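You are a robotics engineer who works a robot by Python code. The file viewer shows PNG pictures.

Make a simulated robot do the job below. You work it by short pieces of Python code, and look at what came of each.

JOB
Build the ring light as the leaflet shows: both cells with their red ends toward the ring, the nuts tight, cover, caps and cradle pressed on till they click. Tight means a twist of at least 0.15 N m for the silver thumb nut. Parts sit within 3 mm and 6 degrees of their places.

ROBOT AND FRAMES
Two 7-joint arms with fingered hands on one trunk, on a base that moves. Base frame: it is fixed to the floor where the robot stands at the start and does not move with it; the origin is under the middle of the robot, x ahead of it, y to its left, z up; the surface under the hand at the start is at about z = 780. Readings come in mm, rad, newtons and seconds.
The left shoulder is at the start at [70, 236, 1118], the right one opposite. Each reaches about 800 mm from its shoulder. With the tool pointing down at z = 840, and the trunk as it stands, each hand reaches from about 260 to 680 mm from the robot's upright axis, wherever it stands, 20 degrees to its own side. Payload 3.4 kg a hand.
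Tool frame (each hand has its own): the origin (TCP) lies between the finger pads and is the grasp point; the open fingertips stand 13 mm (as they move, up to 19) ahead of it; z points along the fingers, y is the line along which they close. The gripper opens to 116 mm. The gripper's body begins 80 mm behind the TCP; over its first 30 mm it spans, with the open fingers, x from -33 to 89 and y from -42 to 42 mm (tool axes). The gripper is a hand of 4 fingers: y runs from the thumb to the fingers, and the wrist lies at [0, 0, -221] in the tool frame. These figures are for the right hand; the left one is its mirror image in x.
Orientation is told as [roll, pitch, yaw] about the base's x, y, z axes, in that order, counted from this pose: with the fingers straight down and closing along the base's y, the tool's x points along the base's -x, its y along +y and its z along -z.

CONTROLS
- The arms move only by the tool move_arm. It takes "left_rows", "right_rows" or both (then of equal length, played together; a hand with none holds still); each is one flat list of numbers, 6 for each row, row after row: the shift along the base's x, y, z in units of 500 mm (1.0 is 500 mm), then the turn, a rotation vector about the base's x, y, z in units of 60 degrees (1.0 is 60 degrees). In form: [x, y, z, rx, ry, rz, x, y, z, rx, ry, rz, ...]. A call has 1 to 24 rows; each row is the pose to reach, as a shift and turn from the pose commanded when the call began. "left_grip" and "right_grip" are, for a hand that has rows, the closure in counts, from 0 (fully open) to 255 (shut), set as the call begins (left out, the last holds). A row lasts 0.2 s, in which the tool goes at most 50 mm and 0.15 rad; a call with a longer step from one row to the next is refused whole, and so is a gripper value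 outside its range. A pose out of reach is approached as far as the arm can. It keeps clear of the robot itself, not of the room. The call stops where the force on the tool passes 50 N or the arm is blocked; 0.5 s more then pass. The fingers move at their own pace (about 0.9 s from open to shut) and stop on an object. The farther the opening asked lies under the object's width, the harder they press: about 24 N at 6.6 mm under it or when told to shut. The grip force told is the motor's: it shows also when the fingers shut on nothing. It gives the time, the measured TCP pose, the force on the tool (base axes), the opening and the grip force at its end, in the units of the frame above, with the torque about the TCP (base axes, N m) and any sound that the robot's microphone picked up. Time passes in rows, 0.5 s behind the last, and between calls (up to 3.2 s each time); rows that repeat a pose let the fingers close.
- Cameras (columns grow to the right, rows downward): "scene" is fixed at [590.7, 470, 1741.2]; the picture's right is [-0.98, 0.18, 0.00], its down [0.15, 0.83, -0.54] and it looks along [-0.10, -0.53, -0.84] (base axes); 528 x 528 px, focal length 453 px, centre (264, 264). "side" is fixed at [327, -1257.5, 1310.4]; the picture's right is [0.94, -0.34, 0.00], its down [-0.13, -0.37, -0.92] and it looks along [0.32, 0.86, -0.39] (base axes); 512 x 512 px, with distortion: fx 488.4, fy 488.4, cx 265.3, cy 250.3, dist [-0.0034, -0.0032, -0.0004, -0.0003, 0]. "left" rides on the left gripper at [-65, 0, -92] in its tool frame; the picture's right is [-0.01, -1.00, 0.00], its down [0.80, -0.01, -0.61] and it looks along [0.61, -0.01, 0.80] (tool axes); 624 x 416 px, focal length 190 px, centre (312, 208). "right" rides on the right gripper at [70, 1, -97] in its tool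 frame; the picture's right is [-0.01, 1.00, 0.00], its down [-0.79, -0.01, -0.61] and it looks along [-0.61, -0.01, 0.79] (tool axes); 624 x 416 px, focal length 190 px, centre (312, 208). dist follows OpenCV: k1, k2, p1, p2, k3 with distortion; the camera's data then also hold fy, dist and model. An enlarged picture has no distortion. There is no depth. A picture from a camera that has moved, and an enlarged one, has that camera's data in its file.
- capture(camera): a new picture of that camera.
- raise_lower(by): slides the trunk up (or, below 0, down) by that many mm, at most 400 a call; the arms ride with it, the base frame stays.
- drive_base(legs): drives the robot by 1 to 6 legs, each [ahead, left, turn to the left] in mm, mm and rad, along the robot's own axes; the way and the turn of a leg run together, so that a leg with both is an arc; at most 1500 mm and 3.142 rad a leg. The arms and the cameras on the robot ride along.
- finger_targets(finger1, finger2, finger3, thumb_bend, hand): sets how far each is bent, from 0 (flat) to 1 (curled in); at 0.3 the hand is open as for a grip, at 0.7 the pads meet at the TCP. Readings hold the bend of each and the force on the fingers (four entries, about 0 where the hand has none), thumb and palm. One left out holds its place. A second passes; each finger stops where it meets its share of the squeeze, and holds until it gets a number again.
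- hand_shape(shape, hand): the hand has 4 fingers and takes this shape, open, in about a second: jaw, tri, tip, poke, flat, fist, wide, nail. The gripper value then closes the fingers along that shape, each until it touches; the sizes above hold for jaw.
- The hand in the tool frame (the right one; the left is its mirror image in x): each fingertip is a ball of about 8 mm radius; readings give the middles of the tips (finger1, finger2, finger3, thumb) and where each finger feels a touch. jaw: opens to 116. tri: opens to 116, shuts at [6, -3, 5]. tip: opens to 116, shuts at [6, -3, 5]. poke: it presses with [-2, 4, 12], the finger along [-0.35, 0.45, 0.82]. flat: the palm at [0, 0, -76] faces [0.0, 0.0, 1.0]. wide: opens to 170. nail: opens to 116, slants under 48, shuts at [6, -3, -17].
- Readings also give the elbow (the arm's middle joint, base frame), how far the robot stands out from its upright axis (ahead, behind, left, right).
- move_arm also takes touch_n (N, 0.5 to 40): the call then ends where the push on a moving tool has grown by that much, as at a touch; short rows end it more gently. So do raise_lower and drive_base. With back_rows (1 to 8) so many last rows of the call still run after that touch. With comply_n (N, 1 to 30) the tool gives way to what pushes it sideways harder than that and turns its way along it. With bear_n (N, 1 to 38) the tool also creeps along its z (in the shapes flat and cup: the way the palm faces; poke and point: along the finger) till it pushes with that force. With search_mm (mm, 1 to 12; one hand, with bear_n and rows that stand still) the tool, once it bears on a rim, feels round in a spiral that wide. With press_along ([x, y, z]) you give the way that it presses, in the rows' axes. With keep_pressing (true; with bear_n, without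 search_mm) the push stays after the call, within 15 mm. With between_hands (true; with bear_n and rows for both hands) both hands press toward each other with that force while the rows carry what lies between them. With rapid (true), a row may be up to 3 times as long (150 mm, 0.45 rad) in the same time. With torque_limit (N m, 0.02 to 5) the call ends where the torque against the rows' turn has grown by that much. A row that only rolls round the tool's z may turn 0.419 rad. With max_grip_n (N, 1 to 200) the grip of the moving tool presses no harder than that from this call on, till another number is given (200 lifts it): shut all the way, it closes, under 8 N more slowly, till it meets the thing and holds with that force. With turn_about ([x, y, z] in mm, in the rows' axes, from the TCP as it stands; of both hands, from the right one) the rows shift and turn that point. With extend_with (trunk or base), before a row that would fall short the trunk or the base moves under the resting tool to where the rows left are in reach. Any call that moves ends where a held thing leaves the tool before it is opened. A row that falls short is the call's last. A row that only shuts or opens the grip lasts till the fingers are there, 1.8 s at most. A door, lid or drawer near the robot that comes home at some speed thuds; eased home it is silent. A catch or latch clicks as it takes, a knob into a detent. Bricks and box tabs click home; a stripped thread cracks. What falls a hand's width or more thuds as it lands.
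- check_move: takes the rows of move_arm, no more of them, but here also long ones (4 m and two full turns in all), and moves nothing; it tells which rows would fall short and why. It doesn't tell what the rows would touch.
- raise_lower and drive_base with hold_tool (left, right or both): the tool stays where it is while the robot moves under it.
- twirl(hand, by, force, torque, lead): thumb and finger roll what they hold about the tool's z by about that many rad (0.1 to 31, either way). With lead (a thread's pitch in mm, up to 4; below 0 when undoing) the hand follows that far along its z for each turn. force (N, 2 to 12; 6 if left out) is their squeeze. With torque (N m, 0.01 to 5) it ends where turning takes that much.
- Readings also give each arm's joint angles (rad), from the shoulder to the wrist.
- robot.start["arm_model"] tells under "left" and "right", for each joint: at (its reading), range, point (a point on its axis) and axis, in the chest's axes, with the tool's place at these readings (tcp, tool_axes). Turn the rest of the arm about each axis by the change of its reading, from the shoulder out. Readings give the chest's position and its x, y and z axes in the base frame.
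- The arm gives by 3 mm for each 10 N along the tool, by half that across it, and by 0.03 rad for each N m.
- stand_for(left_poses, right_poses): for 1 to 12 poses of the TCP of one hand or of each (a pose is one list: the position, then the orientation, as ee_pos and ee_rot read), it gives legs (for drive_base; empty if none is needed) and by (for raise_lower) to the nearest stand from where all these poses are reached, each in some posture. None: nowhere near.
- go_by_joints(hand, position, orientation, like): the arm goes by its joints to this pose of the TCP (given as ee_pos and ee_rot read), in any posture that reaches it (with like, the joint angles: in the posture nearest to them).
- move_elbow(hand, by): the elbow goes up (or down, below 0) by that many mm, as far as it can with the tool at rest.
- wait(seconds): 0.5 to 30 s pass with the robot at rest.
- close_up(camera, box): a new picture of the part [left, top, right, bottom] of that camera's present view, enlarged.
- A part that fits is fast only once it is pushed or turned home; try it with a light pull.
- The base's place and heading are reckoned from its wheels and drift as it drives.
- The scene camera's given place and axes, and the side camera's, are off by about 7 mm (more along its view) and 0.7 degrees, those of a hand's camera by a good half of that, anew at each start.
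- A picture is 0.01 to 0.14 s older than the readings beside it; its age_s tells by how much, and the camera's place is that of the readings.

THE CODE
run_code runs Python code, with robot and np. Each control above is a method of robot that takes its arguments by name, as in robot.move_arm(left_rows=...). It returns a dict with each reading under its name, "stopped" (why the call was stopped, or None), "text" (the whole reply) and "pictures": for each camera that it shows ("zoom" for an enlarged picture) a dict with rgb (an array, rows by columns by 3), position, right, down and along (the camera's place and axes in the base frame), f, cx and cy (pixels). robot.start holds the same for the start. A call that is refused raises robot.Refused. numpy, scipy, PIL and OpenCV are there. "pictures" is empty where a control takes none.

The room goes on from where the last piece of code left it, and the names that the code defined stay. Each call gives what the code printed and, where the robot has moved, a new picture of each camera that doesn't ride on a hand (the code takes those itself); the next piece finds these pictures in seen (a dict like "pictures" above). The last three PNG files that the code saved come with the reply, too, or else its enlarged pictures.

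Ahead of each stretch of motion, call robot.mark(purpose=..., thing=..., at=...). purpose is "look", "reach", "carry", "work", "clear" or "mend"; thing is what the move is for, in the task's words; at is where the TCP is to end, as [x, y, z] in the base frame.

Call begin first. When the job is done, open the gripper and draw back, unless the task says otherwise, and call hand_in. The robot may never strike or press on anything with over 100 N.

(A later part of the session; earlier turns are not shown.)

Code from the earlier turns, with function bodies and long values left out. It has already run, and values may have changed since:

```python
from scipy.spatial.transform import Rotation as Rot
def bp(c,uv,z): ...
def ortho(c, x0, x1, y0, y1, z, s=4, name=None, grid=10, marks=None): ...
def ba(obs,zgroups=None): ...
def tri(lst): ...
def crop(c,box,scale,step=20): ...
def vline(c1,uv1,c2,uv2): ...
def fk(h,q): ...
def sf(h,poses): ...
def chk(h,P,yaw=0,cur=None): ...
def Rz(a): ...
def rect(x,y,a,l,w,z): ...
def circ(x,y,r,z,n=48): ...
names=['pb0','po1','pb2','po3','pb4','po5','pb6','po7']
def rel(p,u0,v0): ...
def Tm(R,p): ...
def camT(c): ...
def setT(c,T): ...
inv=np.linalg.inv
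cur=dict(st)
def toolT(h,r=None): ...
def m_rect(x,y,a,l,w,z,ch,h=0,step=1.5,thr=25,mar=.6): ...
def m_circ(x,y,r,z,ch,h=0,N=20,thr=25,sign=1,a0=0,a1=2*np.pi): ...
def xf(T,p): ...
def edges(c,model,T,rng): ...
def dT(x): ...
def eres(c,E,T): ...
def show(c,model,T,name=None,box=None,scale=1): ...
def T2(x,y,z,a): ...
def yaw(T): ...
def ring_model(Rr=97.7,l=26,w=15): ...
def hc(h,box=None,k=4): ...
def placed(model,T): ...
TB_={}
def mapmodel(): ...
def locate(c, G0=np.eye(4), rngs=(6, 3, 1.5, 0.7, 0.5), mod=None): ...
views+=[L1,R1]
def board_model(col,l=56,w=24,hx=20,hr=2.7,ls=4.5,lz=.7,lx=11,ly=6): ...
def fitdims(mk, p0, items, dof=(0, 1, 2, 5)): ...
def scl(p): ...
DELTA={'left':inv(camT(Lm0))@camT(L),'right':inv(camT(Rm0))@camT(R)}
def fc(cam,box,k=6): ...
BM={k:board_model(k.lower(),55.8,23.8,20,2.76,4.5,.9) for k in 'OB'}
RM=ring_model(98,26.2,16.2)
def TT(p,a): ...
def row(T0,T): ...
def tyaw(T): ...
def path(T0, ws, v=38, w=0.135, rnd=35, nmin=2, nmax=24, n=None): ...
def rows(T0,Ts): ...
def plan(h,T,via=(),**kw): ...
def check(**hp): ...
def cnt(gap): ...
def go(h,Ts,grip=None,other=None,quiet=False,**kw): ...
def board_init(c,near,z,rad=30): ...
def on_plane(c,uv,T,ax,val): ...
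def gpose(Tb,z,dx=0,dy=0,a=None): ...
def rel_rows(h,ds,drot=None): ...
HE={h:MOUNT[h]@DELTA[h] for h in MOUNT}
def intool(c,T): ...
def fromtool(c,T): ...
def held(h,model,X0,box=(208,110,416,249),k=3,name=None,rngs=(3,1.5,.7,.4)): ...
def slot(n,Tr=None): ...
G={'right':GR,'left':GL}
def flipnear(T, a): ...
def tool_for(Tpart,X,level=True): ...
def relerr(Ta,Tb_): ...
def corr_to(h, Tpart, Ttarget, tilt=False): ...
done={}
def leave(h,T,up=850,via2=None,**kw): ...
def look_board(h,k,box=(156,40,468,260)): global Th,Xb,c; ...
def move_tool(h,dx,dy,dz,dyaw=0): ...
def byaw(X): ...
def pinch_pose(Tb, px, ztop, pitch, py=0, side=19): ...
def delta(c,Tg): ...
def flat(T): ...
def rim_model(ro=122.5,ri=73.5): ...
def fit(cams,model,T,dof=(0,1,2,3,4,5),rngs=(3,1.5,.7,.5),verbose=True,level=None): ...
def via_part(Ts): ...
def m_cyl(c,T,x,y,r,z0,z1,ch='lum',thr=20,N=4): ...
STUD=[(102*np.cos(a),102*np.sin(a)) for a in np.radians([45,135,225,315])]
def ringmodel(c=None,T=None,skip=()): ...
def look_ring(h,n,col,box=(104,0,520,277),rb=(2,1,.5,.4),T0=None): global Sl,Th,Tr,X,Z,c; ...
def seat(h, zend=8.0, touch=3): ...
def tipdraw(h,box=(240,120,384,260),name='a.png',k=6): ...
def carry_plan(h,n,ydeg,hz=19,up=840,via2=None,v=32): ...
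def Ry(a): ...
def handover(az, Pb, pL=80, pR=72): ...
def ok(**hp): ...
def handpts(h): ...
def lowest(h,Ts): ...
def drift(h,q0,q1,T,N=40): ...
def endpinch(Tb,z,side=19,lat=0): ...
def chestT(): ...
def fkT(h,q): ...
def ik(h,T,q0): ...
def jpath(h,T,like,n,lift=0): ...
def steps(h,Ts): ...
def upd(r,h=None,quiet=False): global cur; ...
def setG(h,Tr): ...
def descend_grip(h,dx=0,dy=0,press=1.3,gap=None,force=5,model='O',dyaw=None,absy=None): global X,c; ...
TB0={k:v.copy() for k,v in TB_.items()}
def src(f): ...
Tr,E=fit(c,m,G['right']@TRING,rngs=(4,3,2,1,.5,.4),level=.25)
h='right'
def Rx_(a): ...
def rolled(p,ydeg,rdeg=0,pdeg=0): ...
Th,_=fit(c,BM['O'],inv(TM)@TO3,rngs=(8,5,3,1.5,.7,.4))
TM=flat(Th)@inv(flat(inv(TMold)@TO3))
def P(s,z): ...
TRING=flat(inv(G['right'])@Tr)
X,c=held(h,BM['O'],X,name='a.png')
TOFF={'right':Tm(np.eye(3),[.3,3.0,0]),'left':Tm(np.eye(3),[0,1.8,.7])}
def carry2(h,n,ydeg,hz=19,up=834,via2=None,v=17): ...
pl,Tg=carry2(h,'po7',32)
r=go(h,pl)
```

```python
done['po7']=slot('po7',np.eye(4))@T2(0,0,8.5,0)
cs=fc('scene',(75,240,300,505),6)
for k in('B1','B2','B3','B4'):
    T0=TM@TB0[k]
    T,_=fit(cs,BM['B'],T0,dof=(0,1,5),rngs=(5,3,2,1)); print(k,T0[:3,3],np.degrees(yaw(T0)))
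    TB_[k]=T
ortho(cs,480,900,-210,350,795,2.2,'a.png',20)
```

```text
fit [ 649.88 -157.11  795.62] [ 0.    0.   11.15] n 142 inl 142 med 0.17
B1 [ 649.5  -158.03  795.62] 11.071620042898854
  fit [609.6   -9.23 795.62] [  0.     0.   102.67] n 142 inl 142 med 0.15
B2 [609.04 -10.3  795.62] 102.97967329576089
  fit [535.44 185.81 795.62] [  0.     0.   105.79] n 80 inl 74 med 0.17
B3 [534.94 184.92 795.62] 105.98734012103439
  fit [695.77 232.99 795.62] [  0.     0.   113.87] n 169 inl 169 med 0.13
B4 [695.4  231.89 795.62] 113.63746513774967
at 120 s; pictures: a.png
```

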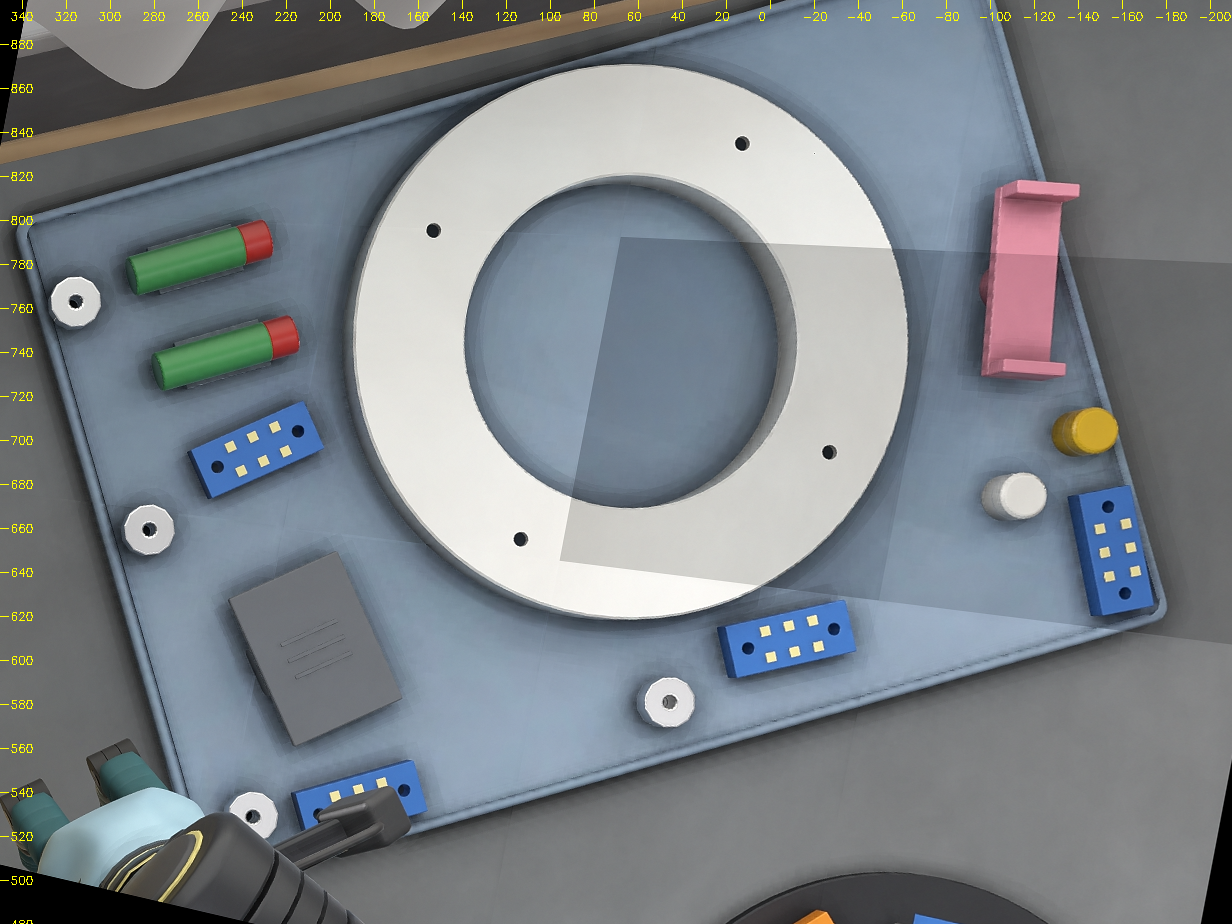

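```python
h='right'
def over(Tb,ydeg,z,dx=0,dy=0,h='right'):
    # tool pose whose true finger centre is (dx,dy) in tool axes from the part
    T=TT([Tb[0,3],Tb[1,3],z],np.radians(ydeg)); T[:3,3]+=T[:3,:3]@([dx,dy,0]-TOFF[h][:3,3]); return T
Tb=TB_['B2']; yb=np.degrees(yaw(Tb))%180
Tg=over(Tb,yb,822,dx=5,dy=15)
robot.mark(purpose='clear',thing='orange LED board',at=[329.,21.,830.])
go(h,rel_rows(h,[[0,0,0]]*1+[[0,0,.5]]),grip=cnt(34),quiet=True); print(cur[h+'_finger_gap'])
robot.mark(purpose='reach',thing='blue LED board',at=[float(v) for v in Tg[:3,3]])
p0=toolT(h)[:3,3]
pl=plan(h,Tg,via=[[p0[0],p0[1],846],[Tg[0,3]-25,Tg[1,3],846]],rnd=22,rwin=(.2,.9),v=38)
print(len(pl),ok(right=pl)); print([np.round(T[:3,3]).tolist() for T in pl])
r=go(h,pl,grip=cnt(44))
look_board(h,'B2',box=(104,0,520,277))
```

```text
36.3
14 ok
[[329.0, 21.0, 809.0], [329.0, 21.0, 827.0], [344.0, 19.0, 845.0], [370.0, 15.0, 846.0], [396.0, 11.0, 846.0], [423.0, 7.0, 846.0], [449.0, 3.0, 846.0], [475.0, -1.0, 846.0], [501.0, -5.0, 846.0], [528.0, -9.0, 846.0], [554.0, -13.0, 846.0], [579.0, -16.0, 840.0], [593.0, -16.0, 828.0], [599.0, -16.0, 822.0]]
t 124.9 stopped: None []
  right [597.8, -17.0, 823.5] [  0.     0.17 102.96] F [-1.4, 0.7, 0.3] M [0.02, 0.03, 0.02] gap 44.4 grip 0.1 ff [0.0, 0.1, 0.0, 0.0, 0.1, 0.0] touch None
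  err [ 1.13  0.55 -1.5 ] [ 0.17  0.04 -0.29] q [0.929, 0.368, -1.696, 1.527, -2.19, 1.227, 1.295] chest z 1326.0
  tips [[19.4, 29.4, 3.8], [-19.3, 30.1, 3.6], [-20.2, -29.9, 4.2], [18.7, -30.6, 4.4]]
  fit [607.43  -9.7  794.6 ] [ -0.29  -0.23 -77.48] n 169 inl 166 med 0.24
  in tool [ -3.91 -14.69  28.26] [-0.36  0.13  0.32]
at 125 s; pictures: scene, side, a.png, b.png
```

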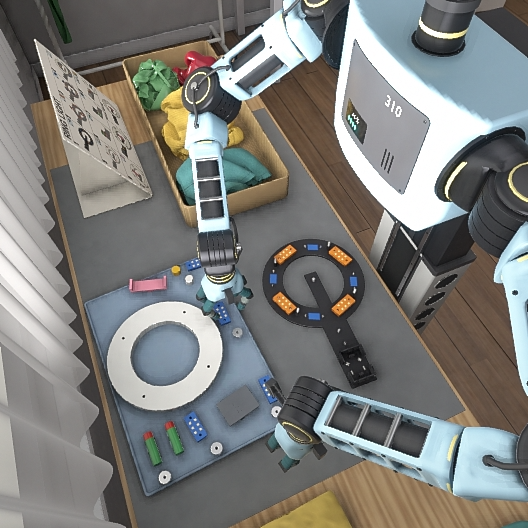

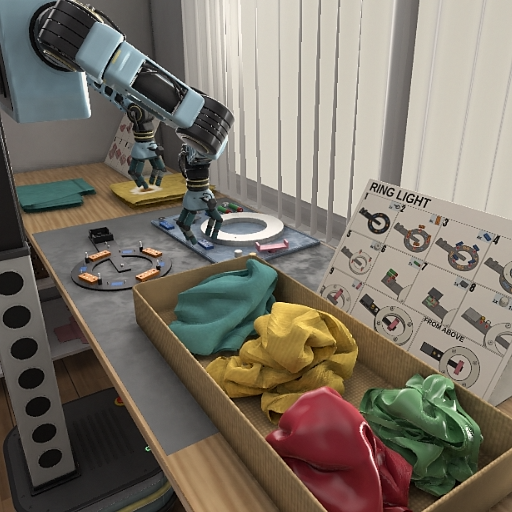

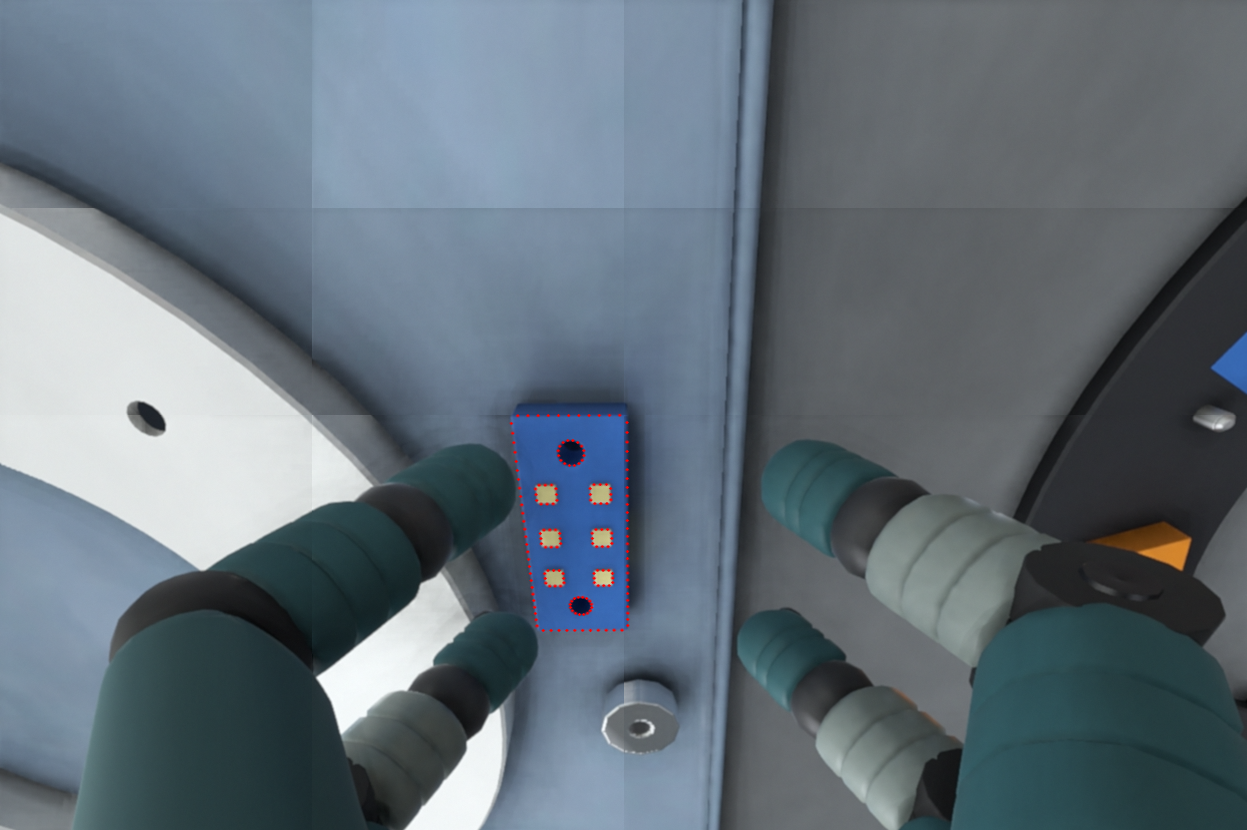

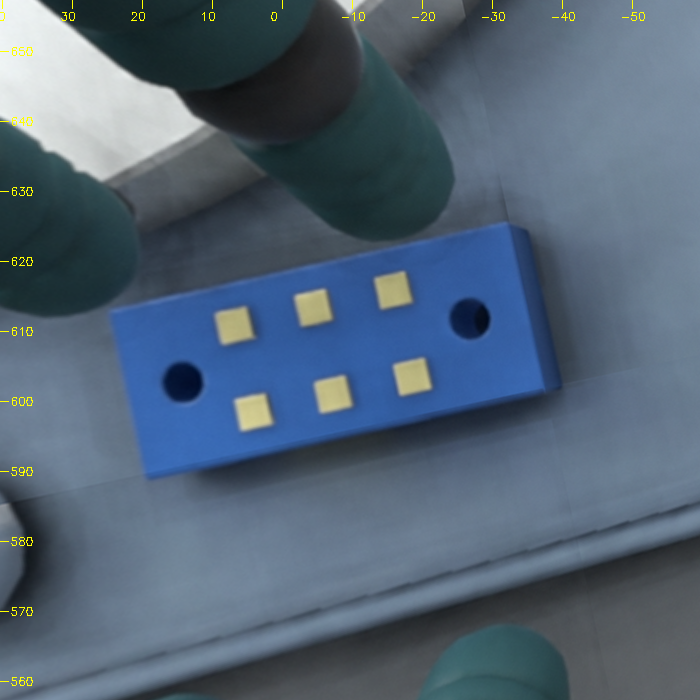

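```python
def orthoT(c,T,x0,x1,y0,y1,z,s=6,name=None,grid=10,marks=None):
    c2=dict(c); Ti=inv(T); c2['position']=xf(Ti,c['position'])
    for k in('right','down','along'): c2[k]=Ti[:3,:3]@c[k]
    return ortho(c2,x0,x1,y0,y1,z,s,name,grid,marks)
DM=[m_circ(0,0,123,0,'lum',N=240),m_circ(0,0,74,0,'lum',N=160,sign=-1)]+[m_circ(x,y,3.1,0,'lum',N=16,sign=-1) for x,y in STUD]
TD=T2(*xf(TM,np.array([745,54.6,805])),np.radians(13+2.8))
TD,_=fit(cs,DM,TD,dof=(0,1,2,5),rngs=(5,3,1.5,.7))
show(cs,DM,TD,'a.png')
orthoT(c,Th,-45,45,-50,50,9.4,8,'b.png'); orthoT(c,Th,-45,45,-50,50,-4.8,8,'c.png')
```

```text
  fit [741.14  73.3  817.75] [ 0.    0.   15.86] n 448 inl 405 med 0.36
at 125 s; pictures: a.png, b.png, c.png
```

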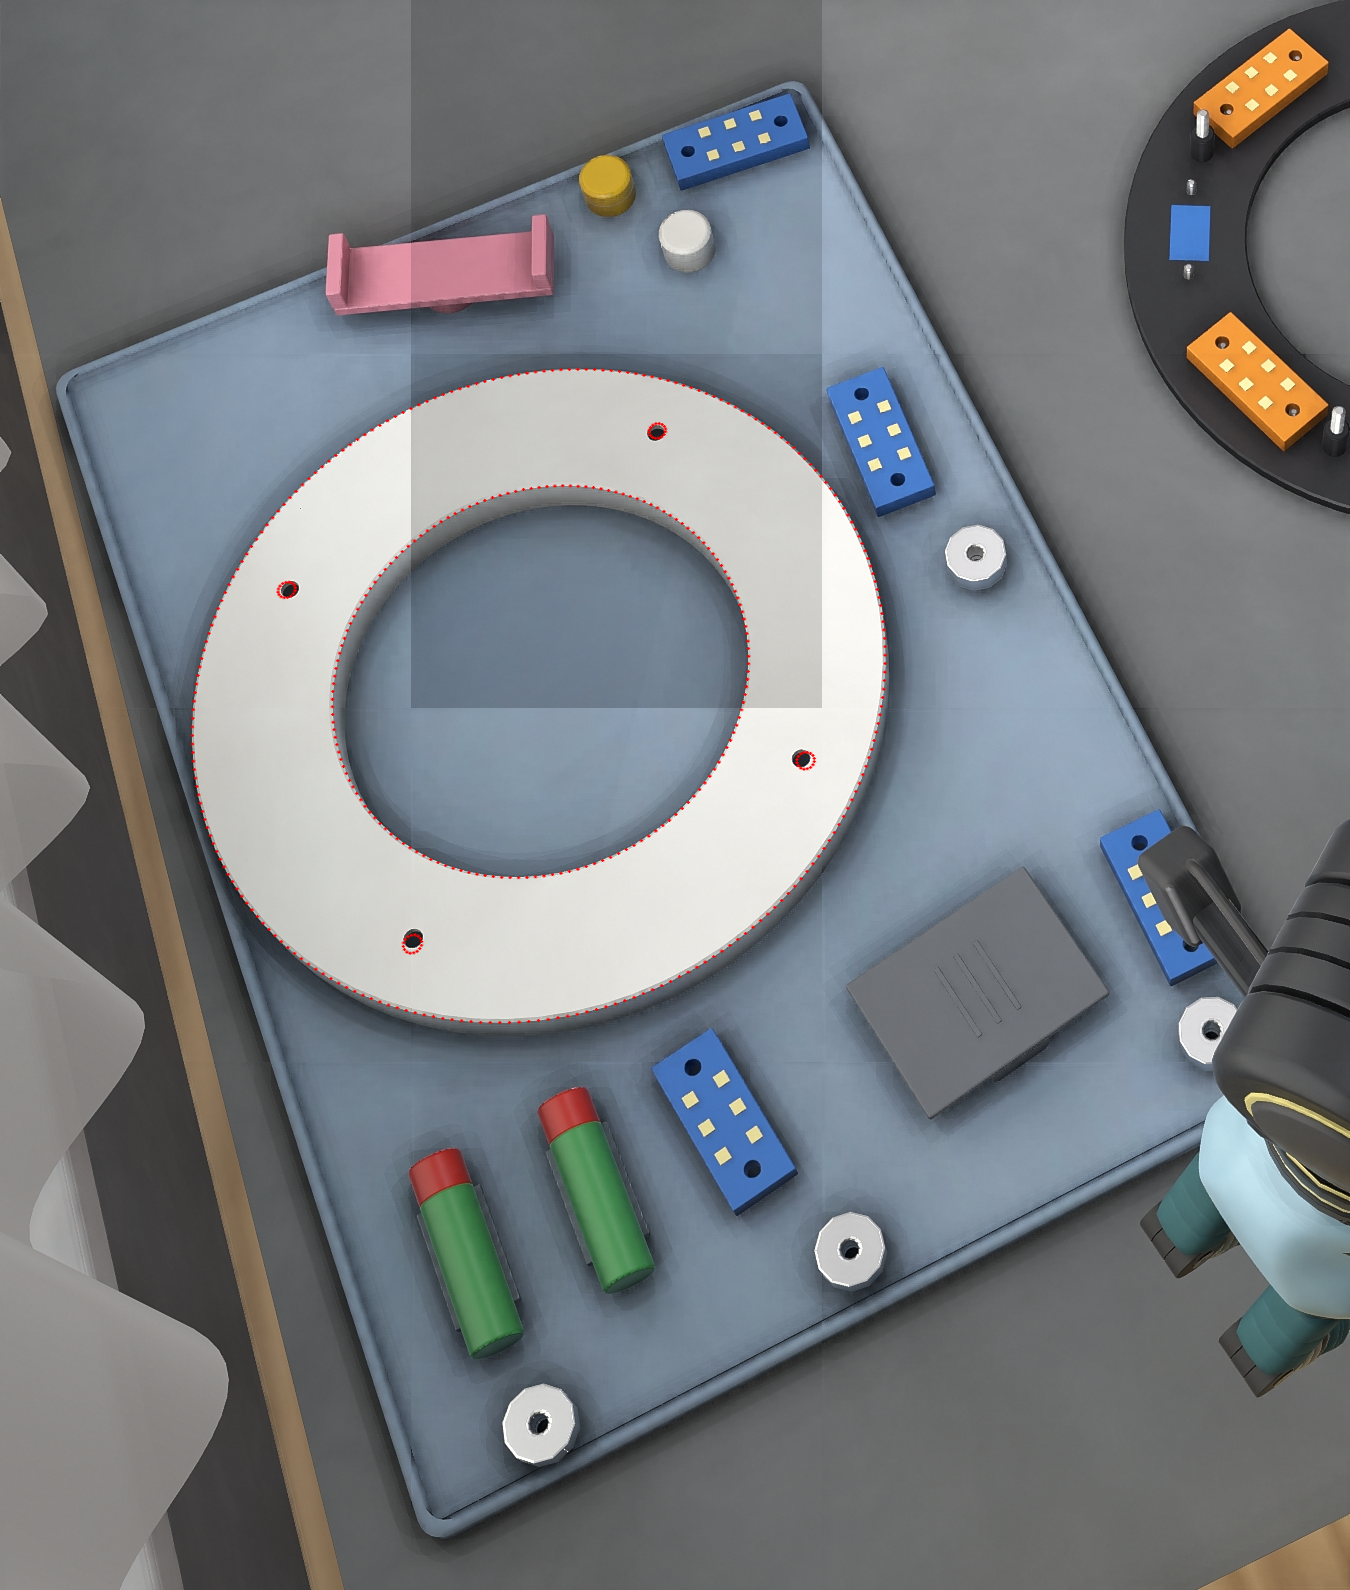

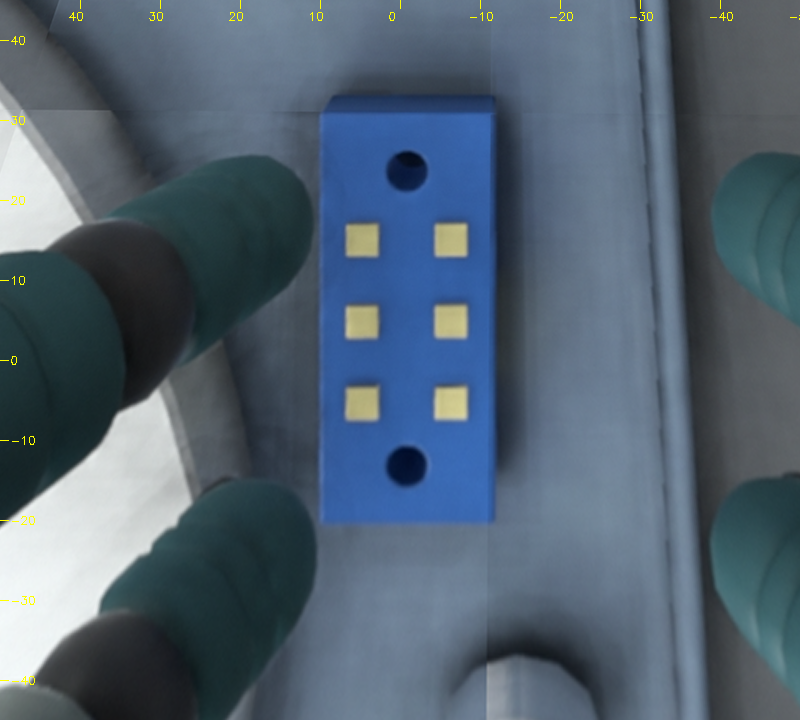

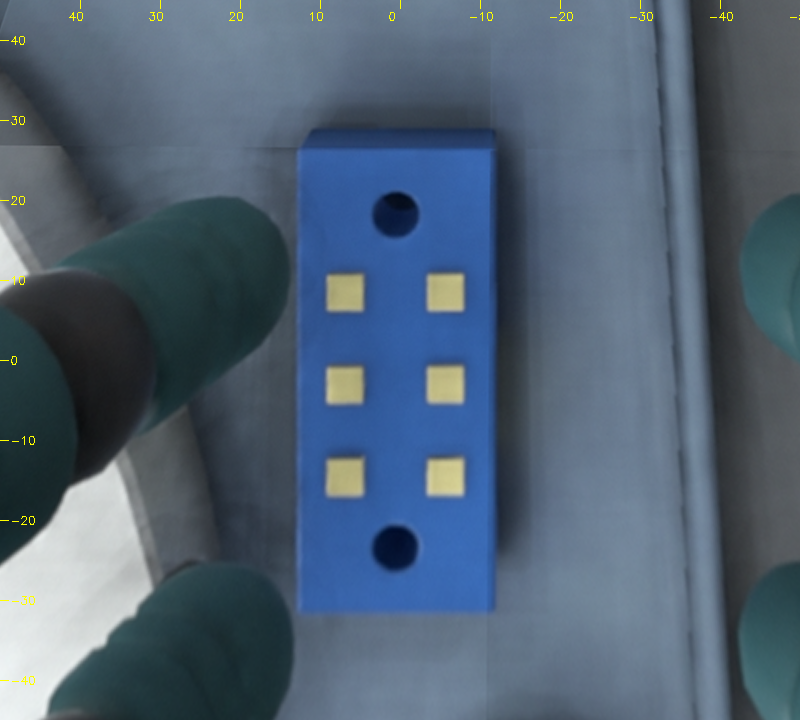

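```python
Rt=toolT(h)[:3,:3]
def tv(dx,dy,dz): 
    d=Rt@[dx,dy,0]; d[2]=dz; return d
ds=[tv(1,.3,-7),tv(1.5,.6,-14),tv(1.5,.8,-17.3),tv(2,4,-17.6),tv(3,8.5,-17.6),tv(3.5,11.5,-17.6)]
rv=[[0,0,np.radians(a_)] for a_ in(0,0,0,.7,1.4,2)]
robot.mark(purpose='reach',thing='blue LED board (draw it clear of the diffuser)',at=[float(v) for v in toolT(h)[:3,3]+ds[-1]])
Tprev=Th.copy()
r=go(h,rel_rows(h,ds,rv))
TB_['B2']=Tprev.copy(); TB_['B2'][:3,3]+=tv(2,8,0)
c=hc(h,(156,40,468,260),3); Th,_=fit(c,BM['B'],TB_['B2'],rngs=(8,5,3,1.5,.7,.4)); Xb=intool(c,Th); print(Xb[:3,3],np.degrees(byaw(Xb))); relerr(Tprev,Th)
show(c,BM['B'],Th,'a.png'); orthoT(c,Th,-45,45,-50,50,-4.8,8,'c.png')
```

```text
t 126.6 stopped: None []
  right [587.8, -24.1, 806.2] [  0.    -0.06 104.97] F [0.4, 0.6, -0.2] M [0.01, 0.01, 0.02] gap 44.6 grip 0.1 ff [0.0, 0.0, 0.1, 0.0, 0.1, 0.0] touch None
  err [-0.42  1.11 -0.3 ] [-0.22 -0.06 -0.01] q [0.897, 0.374, -1.724, 1.517, -2.222, 1.185, 1.272] chest z 1325.9
  tips [[19.4, 29.4, 3.8], [-19.3, 30.1, 3.6], [-20.2, -29.9, 4.2], [18.7, -30.6, 4.4]]
  fit [592.66 -15.23 795.21] [ -0.25   0.06 -76.21] n 166 inl 158 med 0.26
[ -6.41 -11.85   9.78] -1.1870449817606505
  rel [  2.2  -15.62   0.52] [0.05 0.28 1.27]
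at 127 s; pictures: scene, side, a.png, c.png
```

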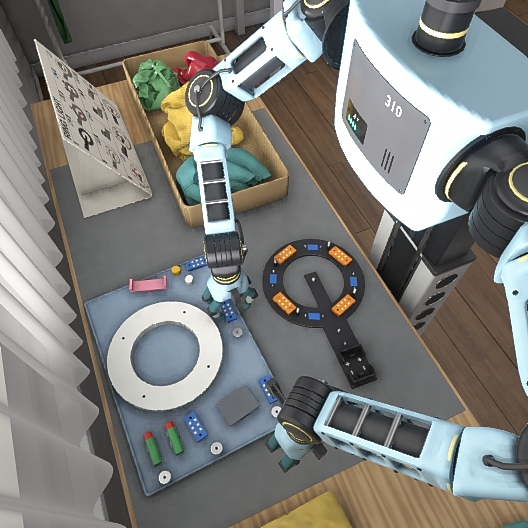

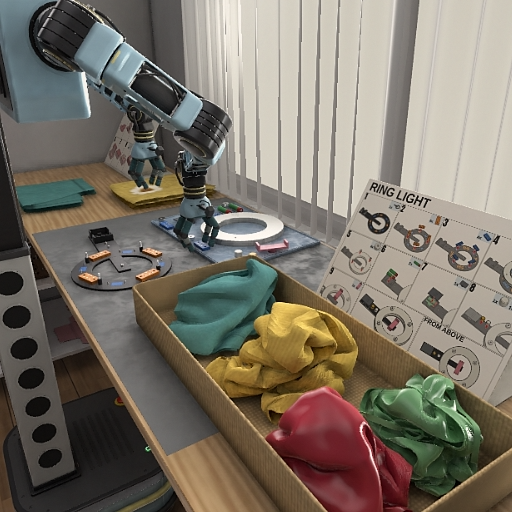

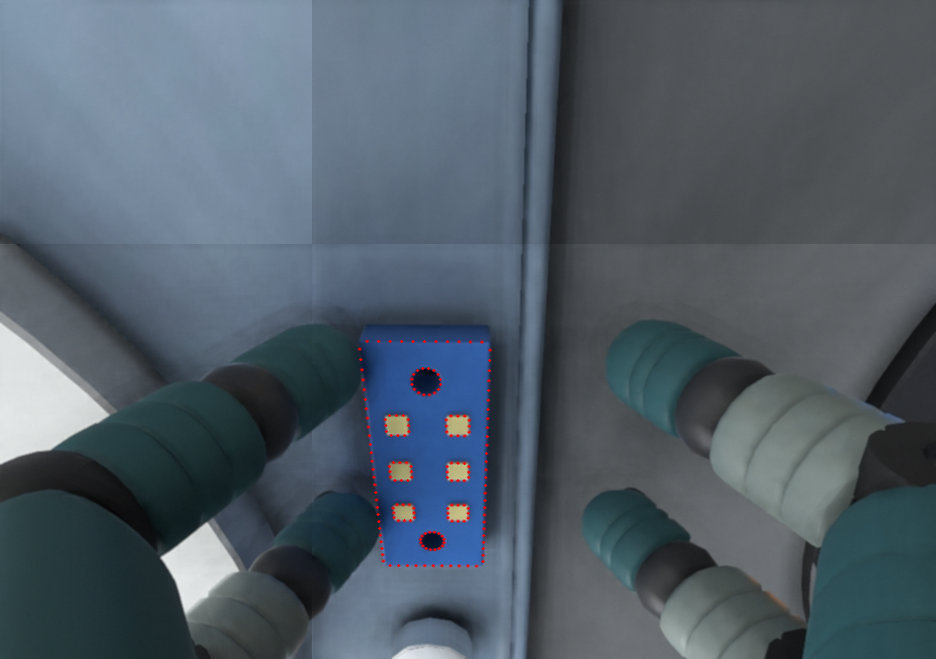

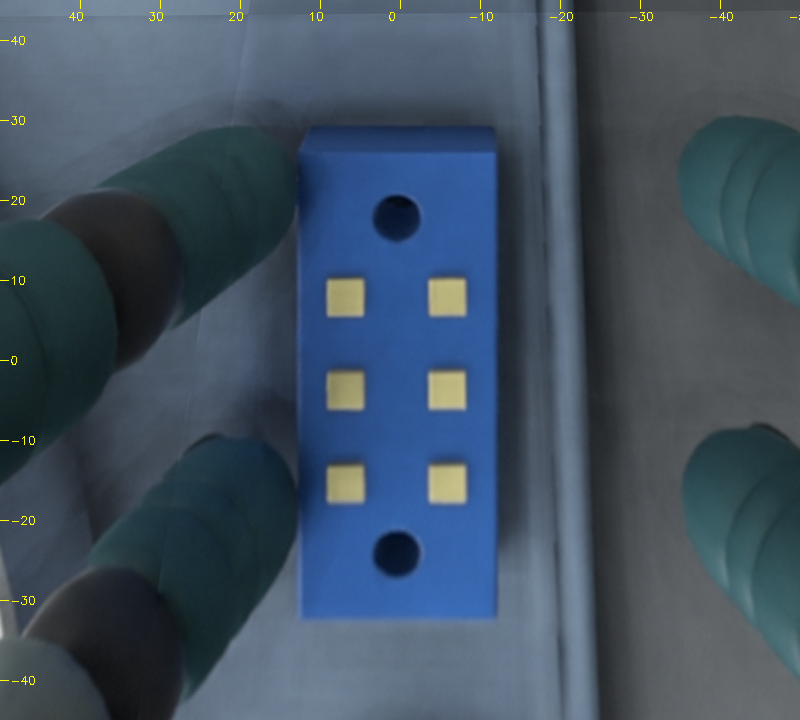

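```python
Rt=toolT(h)[:3,:3]
ds=[tv(-1,-7,.6),tv(-2,-14,.6),tv(-2.4,-18,.3),tv(-2.4,-18.5,-2.2),tv(-2.4,-18.5,-4.7)]
robot.mark(purpose='reach',thing='blue LED board',at=[float(v) for v in toolT(h)[:3,3]+ds[-1]])
r=go(h,rel_rows(h,ds,[0,0,np.radians(.5)]),grip=cnt(24.5))
c=hc(h,(156,40,468,260),3); Th,_=fit(c,BM['B'],fromtool(c,Tm(np.diag([1.,-1,-1]),[-4,0,6.3])),rngs=(6,4,3,1.5,.7,.4)); Xb=intool(c,Th); print(Xb[:3,3],np.degrees(byaw(Xb)))
show(c,BM['B'],Th,'a.png')
```

```text
t 128.3 stopped: None []
  right [604.6, -16.3, 801.6] [  0.11  -0.06 104.97] F [-1.2, -0.7, 5.6] M [0.01, 0.05, 0.01] gap 24.5 grip 0.0 ff [0.2, 3.5, 0.7, 0.0, 1.6, 0.0] touch [[17.9, 22.3, 14.0], [-18.7, 22.8, 14.8], [-18.7, -34.1, -3.2], [18.9, -20.3, 14.4]]
  err [ 0.45 -0.7  -0.1 ] [ 0.03 -0.11  0.5 ] q [0.904, 0.328, -1.703, 1.414, -2.185, 1.171, 1.206] chest z 1325.4
  tips [[18.7, 20.6, 5.0], [-18.8, 21.2, 5.4], [-19.8, -19.6, 3.8], [18.8, -19.3, 5.0]]
  fit [600.07 -11.72 793.98] [ -0.2    0.03 -74.17] n 169 inl 160 med 0.3
[-4.85 -0.3   6.75] 0.8178946173833929
at 128 s; pictures: scene, side, a.png
```

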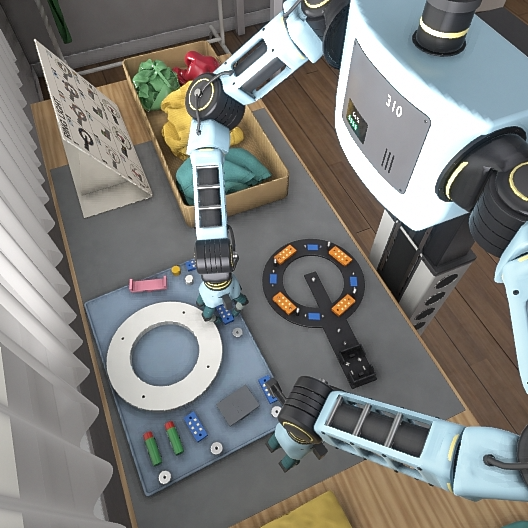

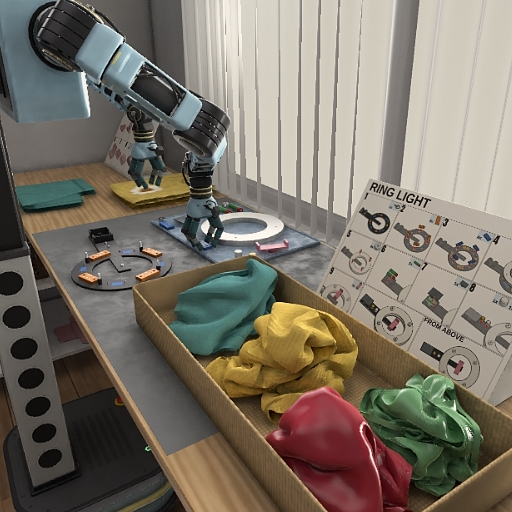

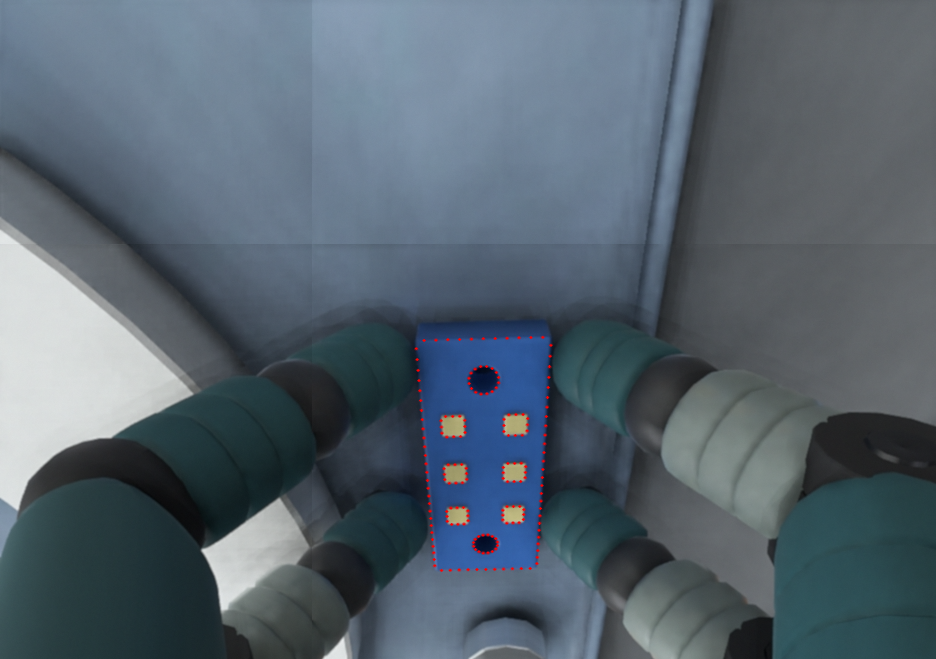

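```python
def grip_lift(h,model,X0,force=5.5,up=17,thing='blue LED board',at=None):
    global X,c
    go(h,rel_rows(h,[[0,0,0]]*3),grip=255,max_grip_n=force)
    robot.mark(purpose='carry',thing=thing,at=at)
    go(h,rel_rows(h,[[0,0,3],[0,0,up*.55],[0,0,up]]))
    X,c=held(h,model,X0,name='a.png',rngs=(4,3,1.5,.7,.4)); print(xf(inv(X),np.array(cur[h+'_fingertips'])))
grip_lift(h,BM['B'],Xb,at=[471.,-84.,810.])
```

```text
t 129.1 stopped: None []
  right [604.8, -16.3, 801.2] [  0.29   0.06 104.97] F [-0.3, 0.3, 5.0] M [-0.02, 0.08, -0.01] gap 22.5 grip 5.7 ff [7.1, 6.2, 5.4, 0.1, 5.1, 0.0] touch [[19.4, 14.5, 7.0], [-18.8, 14.4, 7.1], [-18.5, -13.2, 4.7], [19.1, -12.1, 4.0]]
  err [-0.2  0.   0.4] [ 0.16 -0.14 -0.  ] q [0.904, 0.326, -1.703, 1.412, -2.182, 1.171, 1.204] chest z 1325.3
  tips [[19.5, 18.4, 4.3], [-19.1, 18.4, 3.2], [-19.3, -17.7, 4.4], [18.8, -17.8, 3.6]]
t 130.5 stopped: None []
  right [604.4, -17.4, 818.6] [  0.23   0.06 104.97] F [0.1, -0.4, -0.3] M [0.0, 0.0, 0.0] gap 22.1 grip 5.7 ff [5.0, 4.9, 4.8, 0.0, 5.1, 0.0] touch [[19.1, 11.6, 3.5], [-18.6, 12.5, 4.4], [-18.6, -12.1, 4.7], [18.8, -11.4, 4.1]]
  err [ 0.4  1.1 -0.4] [-0.01  0.06 -0.  ] q [0.925, 0.36, -1.695, 1.485, -2.178, 1.208, 1.227] chest z 1326.1
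  tips [[19.5, 18.4, 4.3], [-19.1, 18.4, 3.2], [-19.3, -17.7, 4.4], [18.8, -17.8, 3.6]]
  fit [600.32 -14.2  811.65] [  0.64   0.24 -74.92] n 152 inl 140 med 0.3
  in tool [-4.94 -0.57  6.38] [ 0.7  -0.28 -0.01]
[[ 24.43 -18.94   2.43]
 [-14.18 -18.92   3.34]
 [-14.36  17.16   1.7 ]
 [ 23.73  17.26   2.68]]
at 130 s; pictures: scene, side, a.png
```

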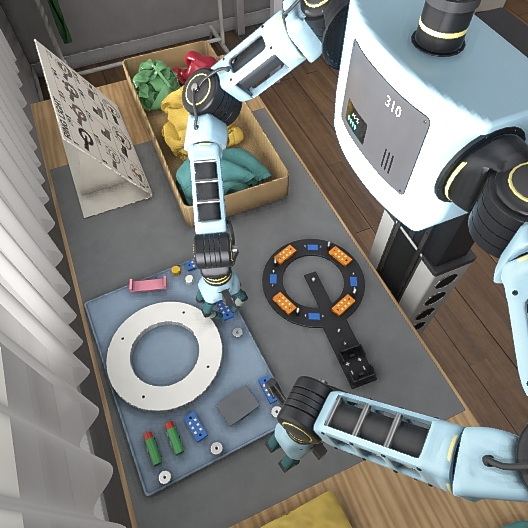

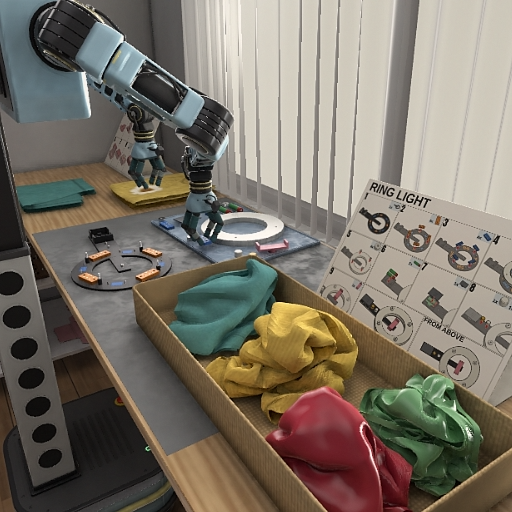

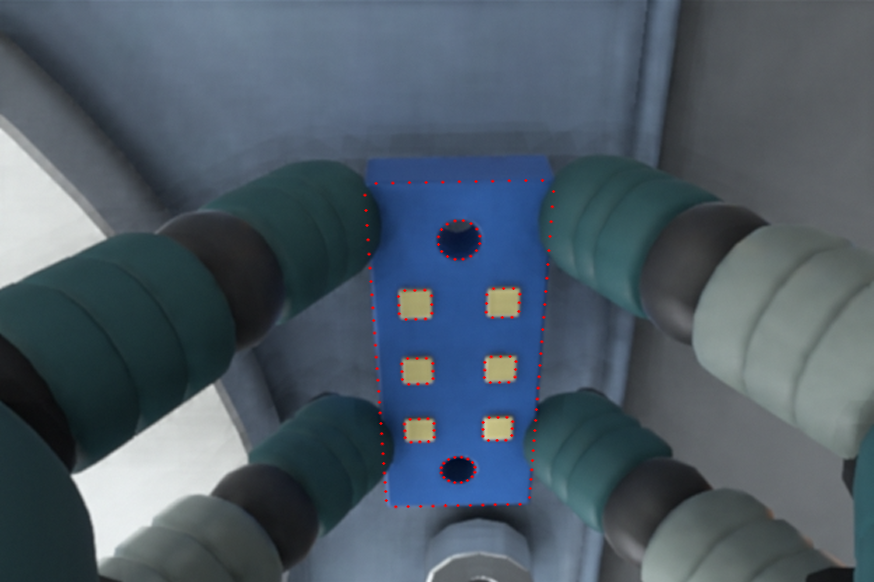

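```python
for hh,n,yd in [('right','pb6',77),('right','pb2',77),('right','pb4',167),('left','pb6',-103),('left','pb6',77),('left','pb0',-13),('left','pb0',-193),('left','pb2',-103)]:
    s=slot(n); T=TT([s[0,3],s[1,3],800],np.radians(yd)); T1=T.copy(); T1[2,3]=840
    dy=np.radians(yd)-tyaw(toolT(hh))
    pl=plan(hh,T1,dyaw=dy,v=45)+[T]
    print(hh,n,yd,len(pl),ok(**{hh:pl[:24]}))
```

```text
right pb6 77 11 ok
right pb2 77 7 ok
right pb4 167 12 ok
left pb6 -103 13 ok
left pb6 77 22 ok
left pb0 -13 10 ok
left pb0 -193 20 ok
left pb2 -103 13 ok
at 130 s; pictures: scene, side
```

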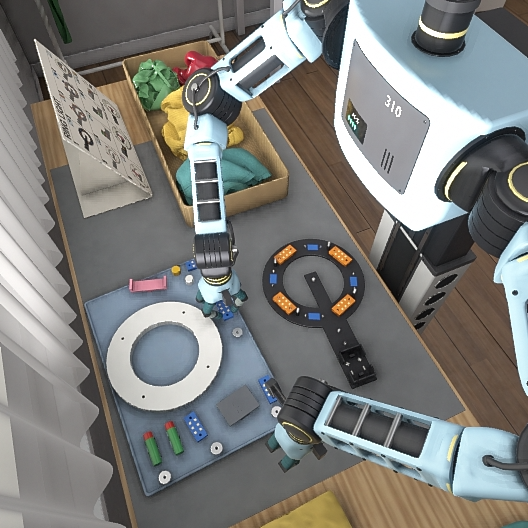

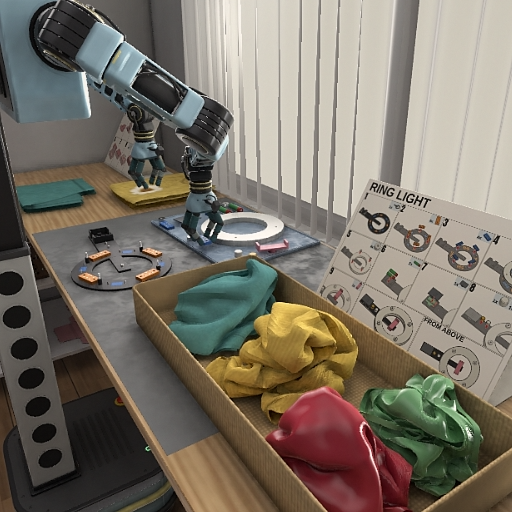

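```python
pl,Tg=carry2(h,'pb2',77,up=826); print(len(pl),Tg[:3,3],ok(right=pl))
r=go(h,pl)
if not r['stopped']: look_ring(h,'pb2','B')
```

```text
12 [472.48 -88.96 810.3 ] ok
t 133.2 stopped: None []
  right [471.5, -90.3, 807.9] [ 0.52  0.11 77.06] F [0.5, -0.4, -0.3] M [0.01, 0.0, 0.04] gap 22.1 grip 5.7 ff [4.9, 4.8, 4.8, 0.0, 5.0, 0.0] touch [[18.9, 11.8, 5.1], [-19.2, 11.3, 4.6], [-19.7, -11.6, 4.2], [18.6, -12.7, 4.0]]
  err [0.98 1.34 2.4 ] [-0.12  0.22 -0.22] q [0.698, 0.625, -1.759, 1.957, -2.525, 1.279, 1.99] chest z 1325.9
  tips [[19.5, 18.4, 4.3], [-19.1, 18.4, 3.2], [-19.3, -17.7, 4.4], [18.8, -17.8, 3.6]]
  fit [375.83 -60.79 785.72] [ 0.08  0.01 99.68] n 302 inl 236 med 0.55
  in tool [-4.45 -0.58  5.7 ]
  rel [ 2.86 -1.32 18.31] [ 0.89 -0.45 -0.06]
at 133 s; pictures: scene, side, a.png
```

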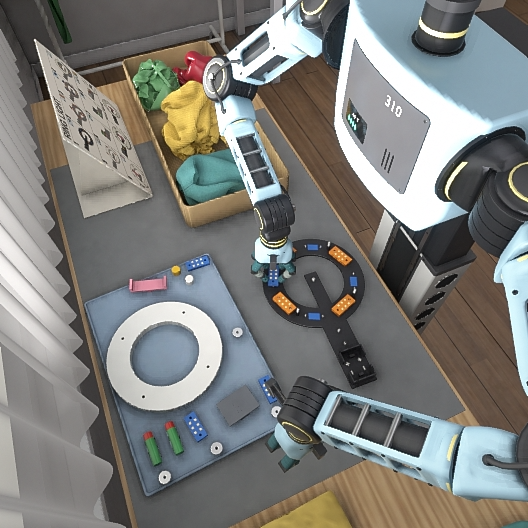

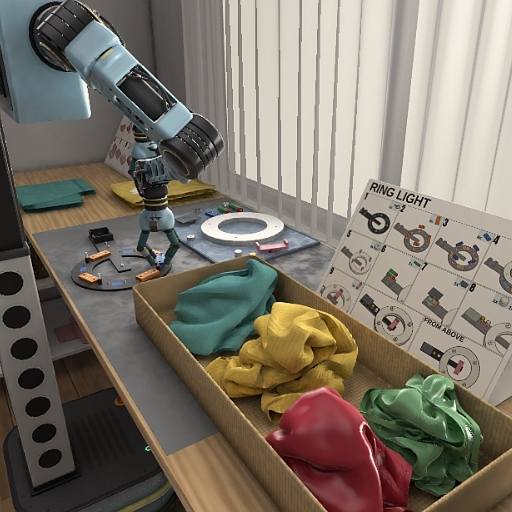

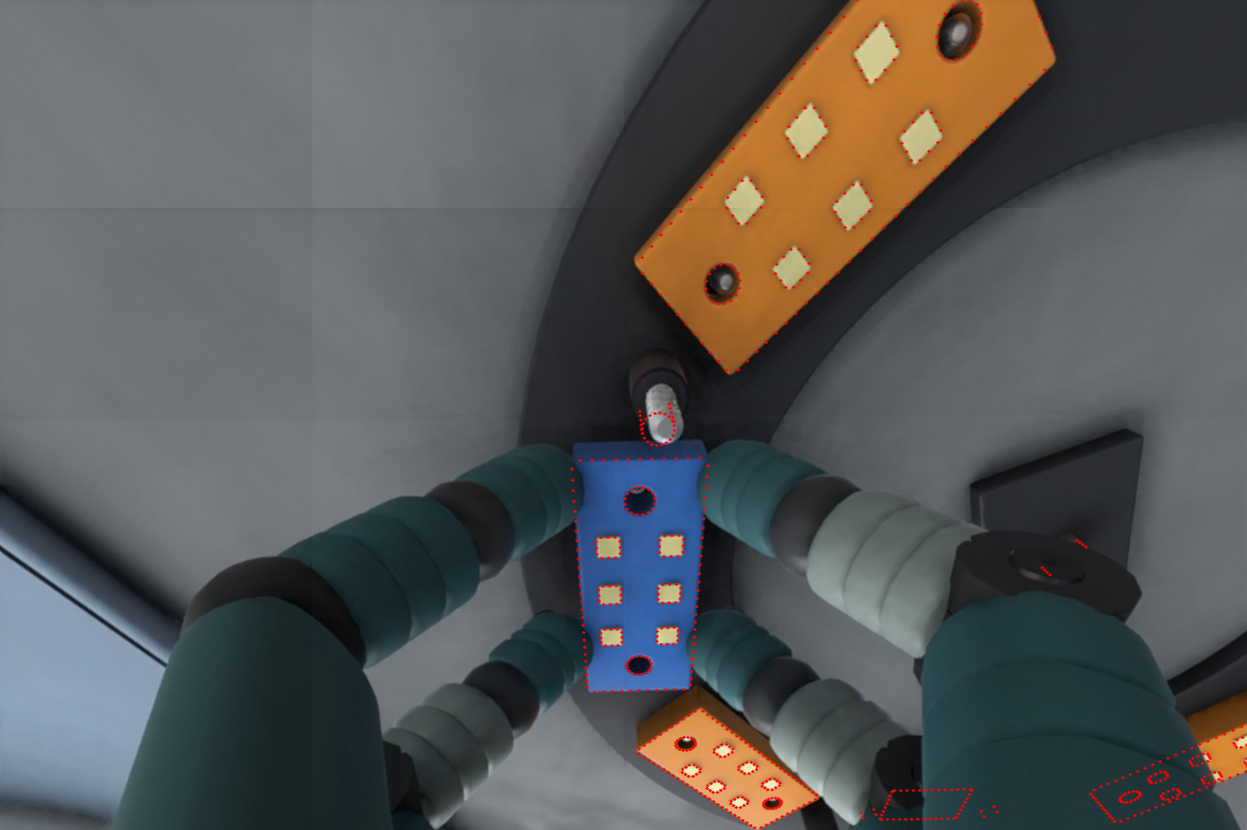

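```python
c_hand=c
cr=fc('scene',(255,230,385,395),6)
mp=[g for g,n in zip(RM,names) if n not in done and n!='pb2']
for x,y in STUD: mp+=m_cyl(cr,TRING,x,y,2.5,18,27,N=5)
Trs,_=fit(cr,mp,TRING,dof=(0,1,5),rngs=(3,1.5,.7))
for n in list(done):
    T,_=fit(cr,BM['O'],Trs@done[n],dof=(0,1,5),rngs=(2,1,.7)); Zr=inv(Trs@slot(n,np.eye(4)))@T; print(n,Zr[:3,3],np.degrees(yaw(Zr)))
show(cr,mp,Trs,'b.png')
# ring edges in the hand views
def ringedges(ro=123.3,ri=75,N=150):
    a=m_circ(0,0,ro,0,'any',h='far',N=N,thr=12,a0=.25,a1=2*np.pi-.25); b=m_circ(0,0,ri,0,'any',h='far',N=N*2//3,thr=12,sign=-1,a0=.3,a1=2*np.pi-.3); return [a,b]
for cv in views[-3:-1]:
    Tv=cv['G']@TRING
    for g in ringedges():
        E=edges(cv,[g],Tv,2.5)
        if len(E):
            Pw=xf(inv(Tv),bp(cv,E[:,3:5],Tv[2,3])); rr=np.hypot(Pw[:,0],Pw[:,1]); print(len(rr),np.percentile(rr,[10,25,50,75,90]))
```

```text
fit [376.97 -60.93 784.9 ] [ 0.    0.   99.55] n 149 inl 147 med 0.12
  fit [ 429.87 -145.42  793.4 ] [ 0.    0.   22.11] n 17 inl 11 med 0.91
po3 [-0.01 -1.69  8.5 ] -9.939754163087692
  fit [ 294.56 -113.57  793.4 ] [  0.     0.   -57.48] n 140 inl 140 med 0.19
po5 [0.89 0.22 8.5 ] 0.4677176888573777
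  fit [460.67  -9.   793.4 ] [  0.     0.   121.45] n 142 inl 142 med 0.18
po1 [-0.41 -0.5   8.5 ] -0.6076907931320242
  fit [325.54  21.61 793.4 ] [   0.      0.   -148.09] n 142 inl 142 med 0.18
po7 [-0.22  0.75  8.5 ] -0.1414878151296797
41 [123.88 124.02 124.12 124.26 124.79]
23 [75.06 75.19 75.26 75.32 75.34]
30 [123.75 124.   124.18 124.8  124.88]
22 [75.01 75.2  75.25 75.28 75.77]
at 133 s; pictures: b.png
```

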